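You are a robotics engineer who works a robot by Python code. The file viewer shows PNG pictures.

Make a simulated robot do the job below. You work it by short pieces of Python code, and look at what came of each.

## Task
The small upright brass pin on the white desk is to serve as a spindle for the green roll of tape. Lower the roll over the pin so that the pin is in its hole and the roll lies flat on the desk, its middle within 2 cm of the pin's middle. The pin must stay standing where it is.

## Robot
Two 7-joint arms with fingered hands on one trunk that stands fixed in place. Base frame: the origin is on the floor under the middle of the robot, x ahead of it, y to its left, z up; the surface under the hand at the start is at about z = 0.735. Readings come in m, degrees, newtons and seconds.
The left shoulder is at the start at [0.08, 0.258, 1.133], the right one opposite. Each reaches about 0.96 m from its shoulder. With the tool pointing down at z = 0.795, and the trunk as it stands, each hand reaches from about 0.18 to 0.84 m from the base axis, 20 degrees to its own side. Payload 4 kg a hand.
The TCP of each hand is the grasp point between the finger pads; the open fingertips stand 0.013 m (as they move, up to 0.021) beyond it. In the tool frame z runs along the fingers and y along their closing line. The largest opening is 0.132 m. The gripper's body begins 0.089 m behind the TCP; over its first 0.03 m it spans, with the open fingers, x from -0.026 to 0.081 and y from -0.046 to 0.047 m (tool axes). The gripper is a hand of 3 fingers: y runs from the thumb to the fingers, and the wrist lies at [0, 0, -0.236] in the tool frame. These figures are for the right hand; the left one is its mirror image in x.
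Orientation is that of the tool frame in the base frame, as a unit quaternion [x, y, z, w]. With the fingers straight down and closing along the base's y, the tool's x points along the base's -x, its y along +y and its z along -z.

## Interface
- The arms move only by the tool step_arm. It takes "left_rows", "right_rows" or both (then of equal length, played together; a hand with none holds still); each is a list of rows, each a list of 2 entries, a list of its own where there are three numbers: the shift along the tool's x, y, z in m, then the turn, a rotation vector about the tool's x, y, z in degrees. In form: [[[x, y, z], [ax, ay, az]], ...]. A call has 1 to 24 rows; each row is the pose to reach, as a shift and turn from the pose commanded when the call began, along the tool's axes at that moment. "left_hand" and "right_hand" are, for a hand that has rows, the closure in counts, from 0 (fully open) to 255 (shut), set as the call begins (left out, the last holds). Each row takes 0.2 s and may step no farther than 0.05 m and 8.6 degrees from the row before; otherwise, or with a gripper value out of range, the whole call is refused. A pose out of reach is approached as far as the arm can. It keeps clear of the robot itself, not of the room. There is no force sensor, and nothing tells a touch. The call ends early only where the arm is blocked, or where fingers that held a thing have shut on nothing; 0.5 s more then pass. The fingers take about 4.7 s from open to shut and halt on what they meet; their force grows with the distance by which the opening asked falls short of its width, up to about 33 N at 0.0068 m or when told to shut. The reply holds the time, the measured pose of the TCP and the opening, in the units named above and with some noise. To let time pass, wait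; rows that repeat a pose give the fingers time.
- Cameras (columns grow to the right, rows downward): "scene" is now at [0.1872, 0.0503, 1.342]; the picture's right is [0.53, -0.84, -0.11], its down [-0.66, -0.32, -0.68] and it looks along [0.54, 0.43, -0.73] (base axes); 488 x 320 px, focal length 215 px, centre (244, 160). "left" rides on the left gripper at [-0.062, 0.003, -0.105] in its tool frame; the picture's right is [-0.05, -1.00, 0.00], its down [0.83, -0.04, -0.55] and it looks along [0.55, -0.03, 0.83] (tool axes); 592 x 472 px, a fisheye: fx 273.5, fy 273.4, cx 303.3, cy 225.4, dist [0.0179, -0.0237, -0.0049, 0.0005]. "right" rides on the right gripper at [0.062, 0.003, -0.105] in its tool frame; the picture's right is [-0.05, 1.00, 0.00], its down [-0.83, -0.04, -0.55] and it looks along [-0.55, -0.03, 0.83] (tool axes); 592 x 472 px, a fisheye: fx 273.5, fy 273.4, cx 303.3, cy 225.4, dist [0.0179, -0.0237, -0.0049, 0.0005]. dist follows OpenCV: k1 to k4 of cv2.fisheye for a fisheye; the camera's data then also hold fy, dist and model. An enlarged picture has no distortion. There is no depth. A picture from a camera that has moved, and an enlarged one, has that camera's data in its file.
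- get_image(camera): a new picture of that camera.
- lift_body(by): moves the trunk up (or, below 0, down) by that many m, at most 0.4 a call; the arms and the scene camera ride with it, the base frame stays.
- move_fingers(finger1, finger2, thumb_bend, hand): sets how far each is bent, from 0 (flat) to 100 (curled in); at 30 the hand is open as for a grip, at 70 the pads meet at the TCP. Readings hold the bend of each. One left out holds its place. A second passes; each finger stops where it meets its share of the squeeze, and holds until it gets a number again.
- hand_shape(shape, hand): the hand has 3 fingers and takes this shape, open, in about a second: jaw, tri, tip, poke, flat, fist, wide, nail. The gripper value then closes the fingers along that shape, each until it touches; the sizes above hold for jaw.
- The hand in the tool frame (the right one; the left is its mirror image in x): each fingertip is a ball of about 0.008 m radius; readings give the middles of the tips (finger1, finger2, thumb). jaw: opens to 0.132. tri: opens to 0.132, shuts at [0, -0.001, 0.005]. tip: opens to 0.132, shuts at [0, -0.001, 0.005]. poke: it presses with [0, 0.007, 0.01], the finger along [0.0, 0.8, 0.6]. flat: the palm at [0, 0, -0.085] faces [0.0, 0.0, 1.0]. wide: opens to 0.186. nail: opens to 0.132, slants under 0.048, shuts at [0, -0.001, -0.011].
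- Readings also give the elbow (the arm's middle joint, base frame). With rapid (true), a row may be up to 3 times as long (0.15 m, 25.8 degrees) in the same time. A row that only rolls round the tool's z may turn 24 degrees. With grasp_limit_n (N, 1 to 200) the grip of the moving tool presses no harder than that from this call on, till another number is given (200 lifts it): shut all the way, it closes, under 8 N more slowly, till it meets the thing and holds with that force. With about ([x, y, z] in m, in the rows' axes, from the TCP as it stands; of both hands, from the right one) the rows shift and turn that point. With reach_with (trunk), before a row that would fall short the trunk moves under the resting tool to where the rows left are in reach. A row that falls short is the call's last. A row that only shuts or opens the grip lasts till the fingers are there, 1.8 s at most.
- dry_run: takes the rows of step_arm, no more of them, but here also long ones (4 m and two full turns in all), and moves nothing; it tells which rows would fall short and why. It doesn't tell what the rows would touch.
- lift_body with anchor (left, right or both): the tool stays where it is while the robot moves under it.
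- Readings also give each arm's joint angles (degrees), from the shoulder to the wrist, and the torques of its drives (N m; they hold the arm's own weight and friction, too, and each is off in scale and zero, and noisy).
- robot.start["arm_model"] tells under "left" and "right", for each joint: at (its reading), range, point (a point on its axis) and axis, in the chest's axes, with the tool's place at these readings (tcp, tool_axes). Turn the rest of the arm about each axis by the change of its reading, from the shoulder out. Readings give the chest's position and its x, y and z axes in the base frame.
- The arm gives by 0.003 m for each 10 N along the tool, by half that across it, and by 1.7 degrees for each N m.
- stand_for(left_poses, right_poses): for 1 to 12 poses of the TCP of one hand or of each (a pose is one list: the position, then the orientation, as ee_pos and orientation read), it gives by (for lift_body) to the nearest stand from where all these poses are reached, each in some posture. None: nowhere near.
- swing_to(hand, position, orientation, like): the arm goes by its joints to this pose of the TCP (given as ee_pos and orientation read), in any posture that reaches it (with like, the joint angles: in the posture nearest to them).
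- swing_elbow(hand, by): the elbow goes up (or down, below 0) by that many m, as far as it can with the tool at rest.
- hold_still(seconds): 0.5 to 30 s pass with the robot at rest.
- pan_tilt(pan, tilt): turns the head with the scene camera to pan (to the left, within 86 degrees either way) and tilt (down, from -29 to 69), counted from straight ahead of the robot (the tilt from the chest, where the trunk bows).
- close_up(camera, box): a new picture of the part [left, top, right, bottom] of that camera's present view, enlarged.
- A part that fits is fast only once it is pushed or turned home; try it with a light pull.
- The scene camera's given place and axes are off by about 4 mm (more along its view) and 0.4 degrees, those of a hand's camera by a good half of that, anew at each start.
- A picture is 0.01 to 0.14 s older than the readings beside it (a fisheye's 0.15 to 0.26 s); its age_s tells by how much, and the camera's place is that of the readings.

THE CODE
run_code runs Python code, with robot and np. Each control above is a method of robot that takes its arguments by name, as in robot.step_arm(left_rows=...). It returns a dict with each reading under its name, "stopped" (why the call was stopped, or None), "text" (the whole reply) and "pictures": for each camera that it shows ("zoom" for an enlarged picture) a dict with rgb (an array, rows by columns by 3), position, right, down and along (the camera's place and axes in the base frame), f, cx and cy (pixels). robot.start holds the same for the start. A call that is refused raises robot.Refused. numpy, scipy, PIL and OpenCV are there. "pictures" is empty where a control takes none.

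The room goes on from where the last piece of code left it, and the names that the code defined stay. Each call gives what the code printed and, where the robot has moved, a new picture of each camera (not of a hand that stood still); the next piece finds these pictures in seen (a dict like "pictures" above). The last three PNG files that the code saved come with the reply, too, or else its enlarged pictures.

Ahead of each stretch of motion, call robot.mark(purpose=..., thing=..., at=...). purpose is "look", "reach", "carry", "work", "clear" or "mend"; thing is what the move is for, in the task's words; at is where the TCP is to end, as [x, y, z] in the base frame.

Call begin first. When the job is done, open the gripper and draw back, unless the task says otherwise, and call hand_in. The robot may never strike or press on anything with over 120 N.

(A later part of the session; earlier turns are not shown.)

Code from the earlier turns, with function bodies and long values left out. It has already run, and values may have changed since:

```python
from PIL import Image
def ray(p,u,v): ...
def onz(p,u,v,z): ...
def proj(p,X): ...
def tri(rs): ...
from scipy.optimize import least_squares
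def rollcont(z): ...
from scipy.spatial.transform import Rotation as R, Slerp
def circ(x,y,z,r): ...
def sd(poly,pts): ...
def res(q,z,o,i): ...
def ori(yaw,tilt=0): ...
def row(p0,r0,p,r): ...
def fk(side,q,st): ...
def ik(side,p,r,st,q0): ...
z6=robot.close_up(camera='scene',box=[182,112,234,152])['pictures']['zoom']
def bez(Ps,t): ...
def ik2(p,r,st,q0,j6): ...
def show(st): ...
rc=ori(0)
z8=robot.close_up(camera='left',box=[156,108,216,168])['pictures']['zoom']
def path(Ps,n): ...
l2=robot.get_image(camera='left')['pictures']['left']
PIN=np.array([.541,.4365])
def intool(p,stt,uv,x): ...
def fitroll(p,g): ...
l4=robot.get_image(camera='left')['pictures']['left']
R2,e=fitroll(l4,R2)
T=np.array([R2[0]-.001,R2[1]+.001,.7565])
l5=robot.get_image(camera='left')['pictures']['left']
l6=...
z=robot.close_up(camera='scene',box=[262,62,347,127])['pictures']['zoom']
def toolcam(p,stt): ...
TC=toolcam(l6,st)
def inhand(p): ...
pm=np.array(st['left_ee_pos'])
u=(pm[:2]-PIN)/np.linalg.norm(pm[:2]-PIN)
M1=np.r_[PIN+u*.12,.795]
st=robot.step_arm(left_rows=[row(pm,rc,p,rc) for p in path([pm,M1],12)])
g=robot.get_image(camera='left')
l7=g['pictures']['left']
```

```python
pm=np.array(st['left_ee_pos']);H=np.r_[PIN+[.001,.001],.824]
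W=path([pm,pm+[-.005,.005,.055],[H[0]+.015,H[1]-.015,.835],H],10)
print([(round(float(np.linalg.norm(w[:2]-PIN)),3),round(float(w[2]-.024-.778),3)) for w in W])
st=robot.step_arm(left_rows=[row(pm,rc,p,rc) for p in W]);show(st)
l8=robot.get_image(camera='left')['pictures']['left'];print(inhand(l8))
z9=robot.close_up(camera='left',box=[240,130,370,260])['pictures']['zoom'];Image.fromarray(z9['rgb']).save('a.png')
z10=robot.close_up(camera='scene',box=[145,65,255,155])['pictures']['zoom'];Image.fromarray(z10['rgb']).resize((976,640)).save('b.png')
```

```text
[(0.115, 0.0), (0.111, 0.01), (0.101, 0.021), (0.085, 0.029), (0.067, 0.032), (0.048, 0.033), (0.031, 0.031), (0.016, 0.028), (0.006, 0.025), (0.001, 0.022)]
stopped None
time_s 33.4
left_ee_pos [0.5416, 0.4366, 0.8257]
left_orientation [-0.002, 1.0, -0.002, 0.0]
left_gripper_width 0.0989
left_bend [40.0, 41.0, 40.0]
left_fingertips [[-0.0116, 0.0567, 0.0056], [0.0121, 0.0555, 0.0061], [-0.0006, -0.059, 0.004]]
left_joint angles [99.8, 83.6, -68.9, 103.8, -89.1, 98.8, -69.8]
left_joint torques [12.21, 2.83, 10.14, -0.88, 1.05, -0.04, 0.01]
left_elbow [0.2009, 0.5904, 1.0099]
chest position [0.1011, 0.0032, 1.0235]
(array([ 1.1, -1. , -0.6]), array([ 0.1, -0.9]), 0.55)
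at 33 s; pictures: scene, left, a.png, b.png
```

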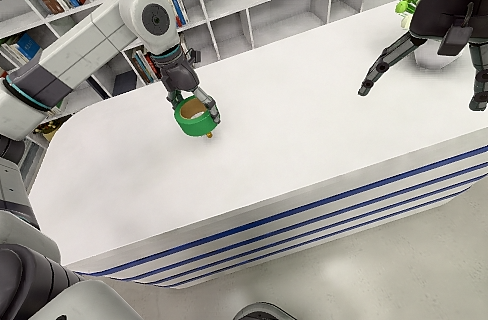

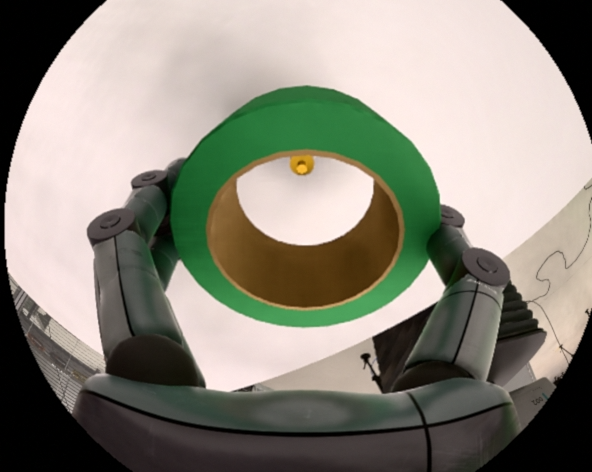

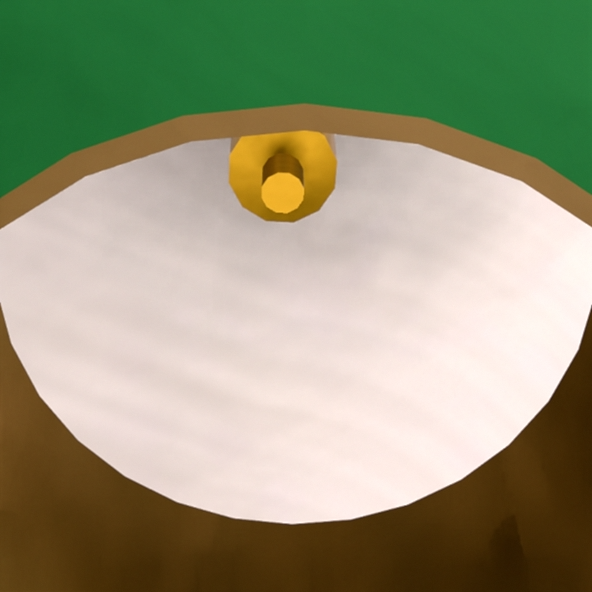

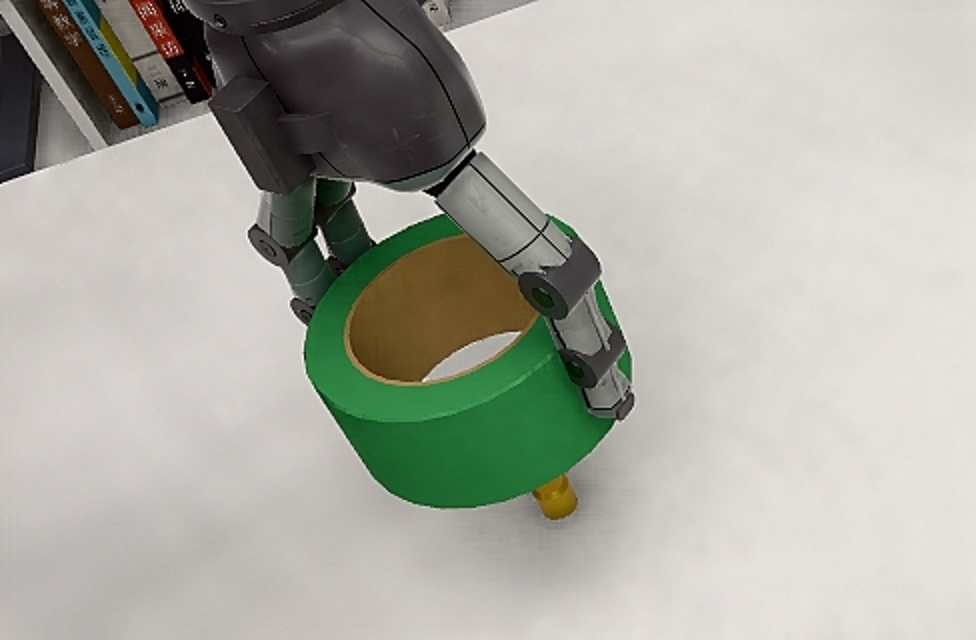

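```python
pt=onz(z9,283,192,.777);print(pt,tri([ray(z9,283,192),ray(z8,246,378)]))
pm=np.array(st['left_ee_pos']);T=np.r_[pt[:2]+[.001,.001],.7563]
assert np.linalg.norm(T[:2]-pm[:2])<.008
robot.mark(purpose='carry',thing='green roll of tape',at=T.tolist())
st=robot.step_arm(left_rows=[row(pm,rc,p,rc) for p in path([pm,[T[0],T[1],.81],T],9)]);show(st)
l9=robot.get_image(camera='left')['pictures']['left'];print(inhand(l9))
z10=robot.close_up(camera='scene',box=[155,85,255,165])['pictures']['zoom'];Image.fromarray(z10['rgb']).resize((976,640)).save('b.png')
```

```text
[0.54153299 0.43677666 0.777     ] (array([0.54045192, 0.43674421, 0.77460154]), [np.float64(0.00011276689722872208), np.float64(0.00011276689722847616)])
stopped None
time_s 35.5
left_ee_pos [0.5425, 0.4379, 0.7584]
left_orientation [-0.002, 1.0, 0.0, 0.0]
left_gripper_width 0.0989
left_bend [40.0, 41.0, 40.0]
left_fingertips [[-0.0121, 0.0576, 0.0062], [0.0121, 0.0555, 0.0061], [-0.0006, -0.059, 0.004]]
left_joint angles [93.3, 84.0, -71.8, 103.9, -92.1, 89.8, -70.2]
left_joint torques [9.03, 3.56, 7.87, -0.23, 0.51, -0.21, 0.05]
left_elbow [0.1963, 0.5923, 0.9959]
chest position [0.1001, 0.0015, 1.0224]
(array([ 1. , -1. , -1.2]), array([-0.2, -0.4]), 0.55)
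at 36 s; pictures: scene, left, b.png
```

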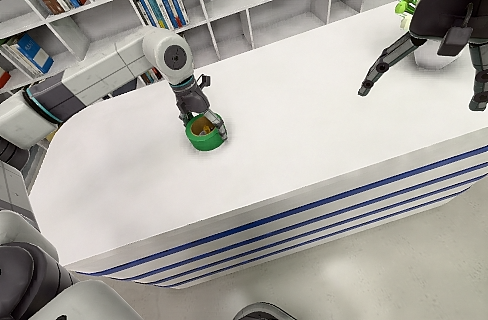

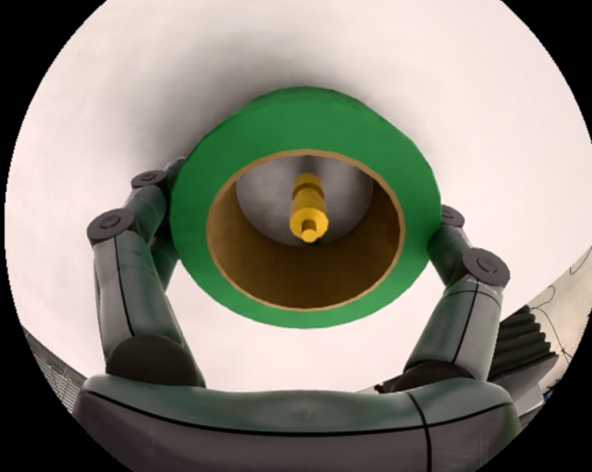

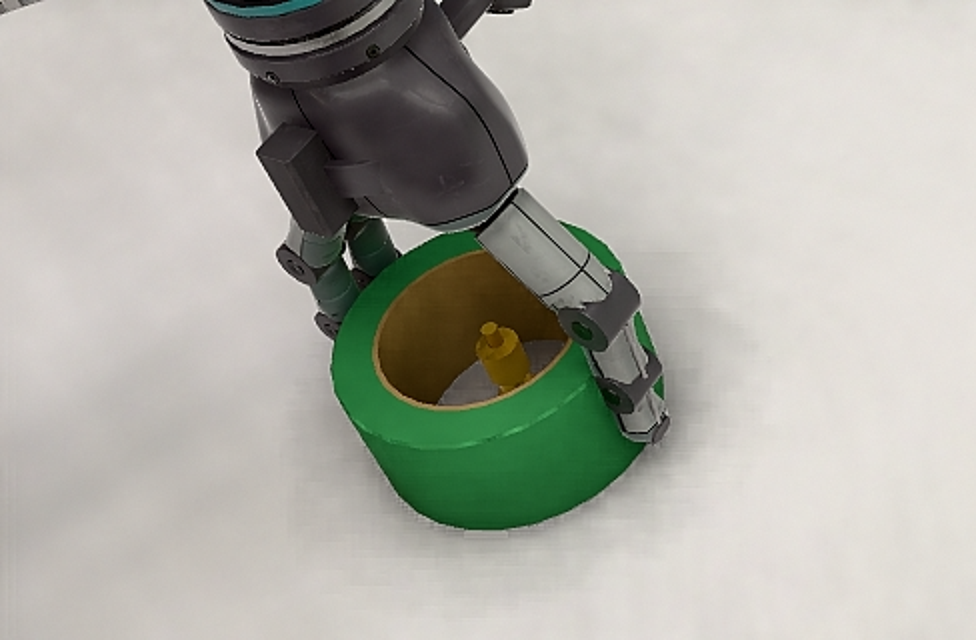

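```python
pm=np.array(st['left_ee_pos']);U=pm+[0,0,.125]
robot.mark(purpose='clear',thing='green roll of tape',at=U.tolist())
st=robot.step_arm(left_rows=[[[0,0,0],[0,0,0]]],left_hand=0);print(st['left_gripper_width'],st['stopped'])
if st['left_gripper_width']>.122:
    st=robot.step_arm(left_rows=[row(pm,rc,p,rc) for p in path([pm,U],7)]);show(st)
l10=robot.get_image(camera='left')['pictures']['left'];print(fitroll(l10,[*PIN,.735]))
z11=robot.close_up(camera='left',box=[220,55,380,215])['pictures']['zoom'];Image.fromarray(z11['rgb']).save('a.png')
z12=robot.close_up(camera='scene',box=[172,102,244,162])['pictures']['zoom'];Image.fromarray(z12['rgb']).resize((976,640)).save('b.png')
print('pin tip expected at',proj(z11,[.5408,.4367,.7755]),proj(z12,onz(z6,443/2,223/2,.776))*2)
```

```text
0.1316 None
stopped None
time_s 38.8
left_ee_pos [0.5437, 0.4376, 0.8807]
left_orientation [-0.001, 1.0, -0.001, 0.0]
left_gripper_width 0.1321
left_bend [30.0, 30.0, 30.0]
left_fingertips [[-0.0123, 0.0736, 0.006], [0.0121, 0.0749, 0.0052], [0.0004, -0.0754, 0.0042]]
left_joint angles [106.2, 81.4, -67.7, 101.1, -87.6, 106.2, -69.9]
left_joint torques [12.17, 1.59, 9.59, -0.23, 0.85, 0.08, 0.02]
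left_elbow [0.2149, 0.5912, 1.0157]
chest position [0.102, 0.0017, 1.0229]
(array([0.54164874, 0.43591804, 0.73933839]), np.float64(0.3226097438439339))
pin tip expected at [[306.15773905 377.27761126]] [[454.32581116 254.23068392]]
at 39 s; pictures: scene, left, a.png, b.png
```

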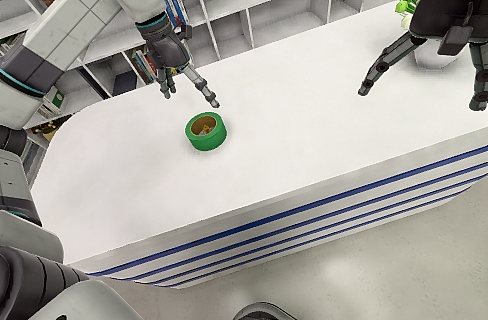

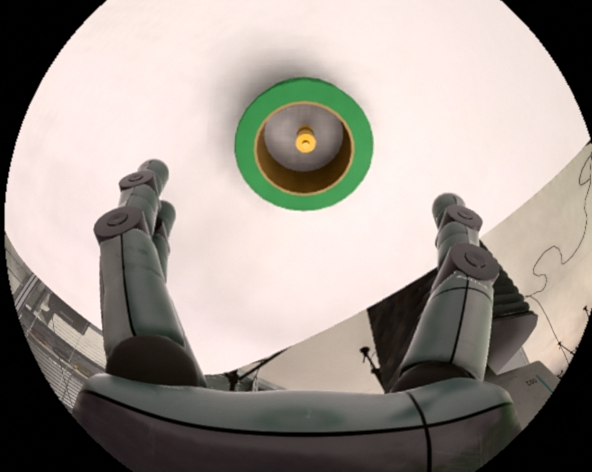

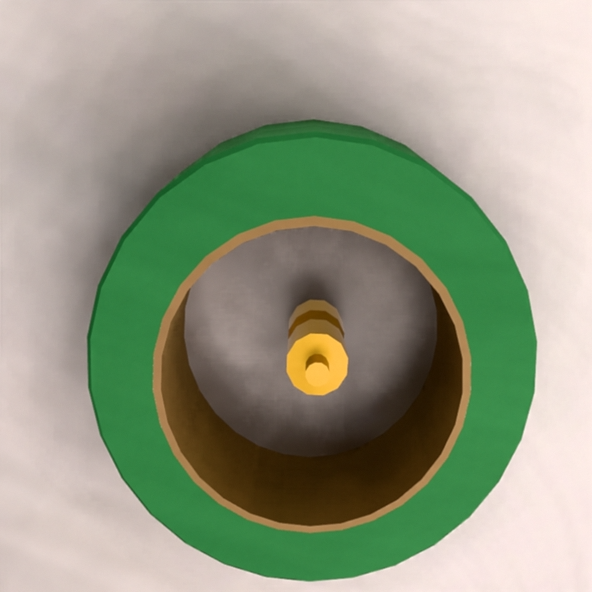

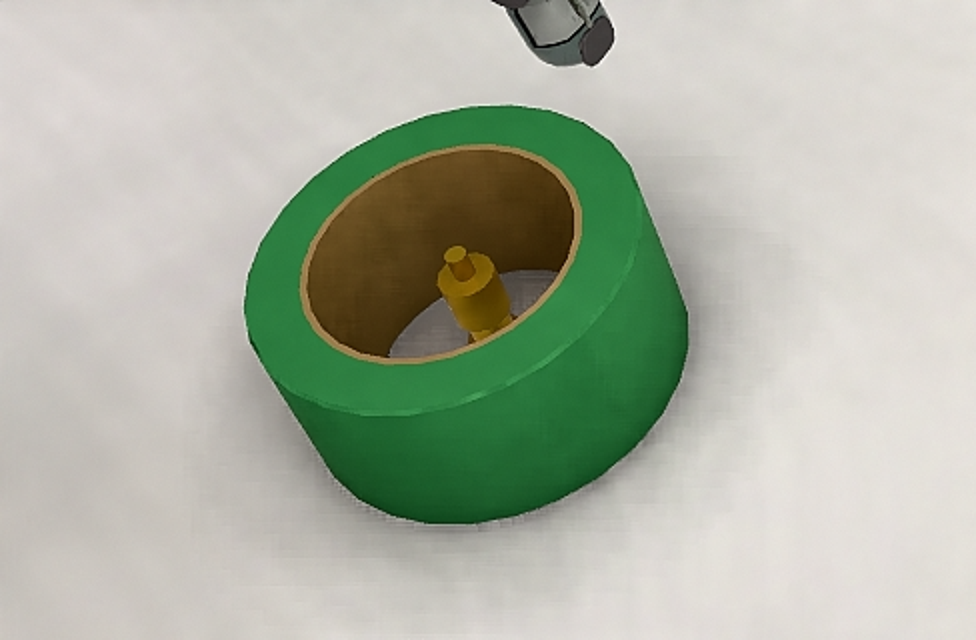

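Request:
hand_in()

```text
Handed in.
```

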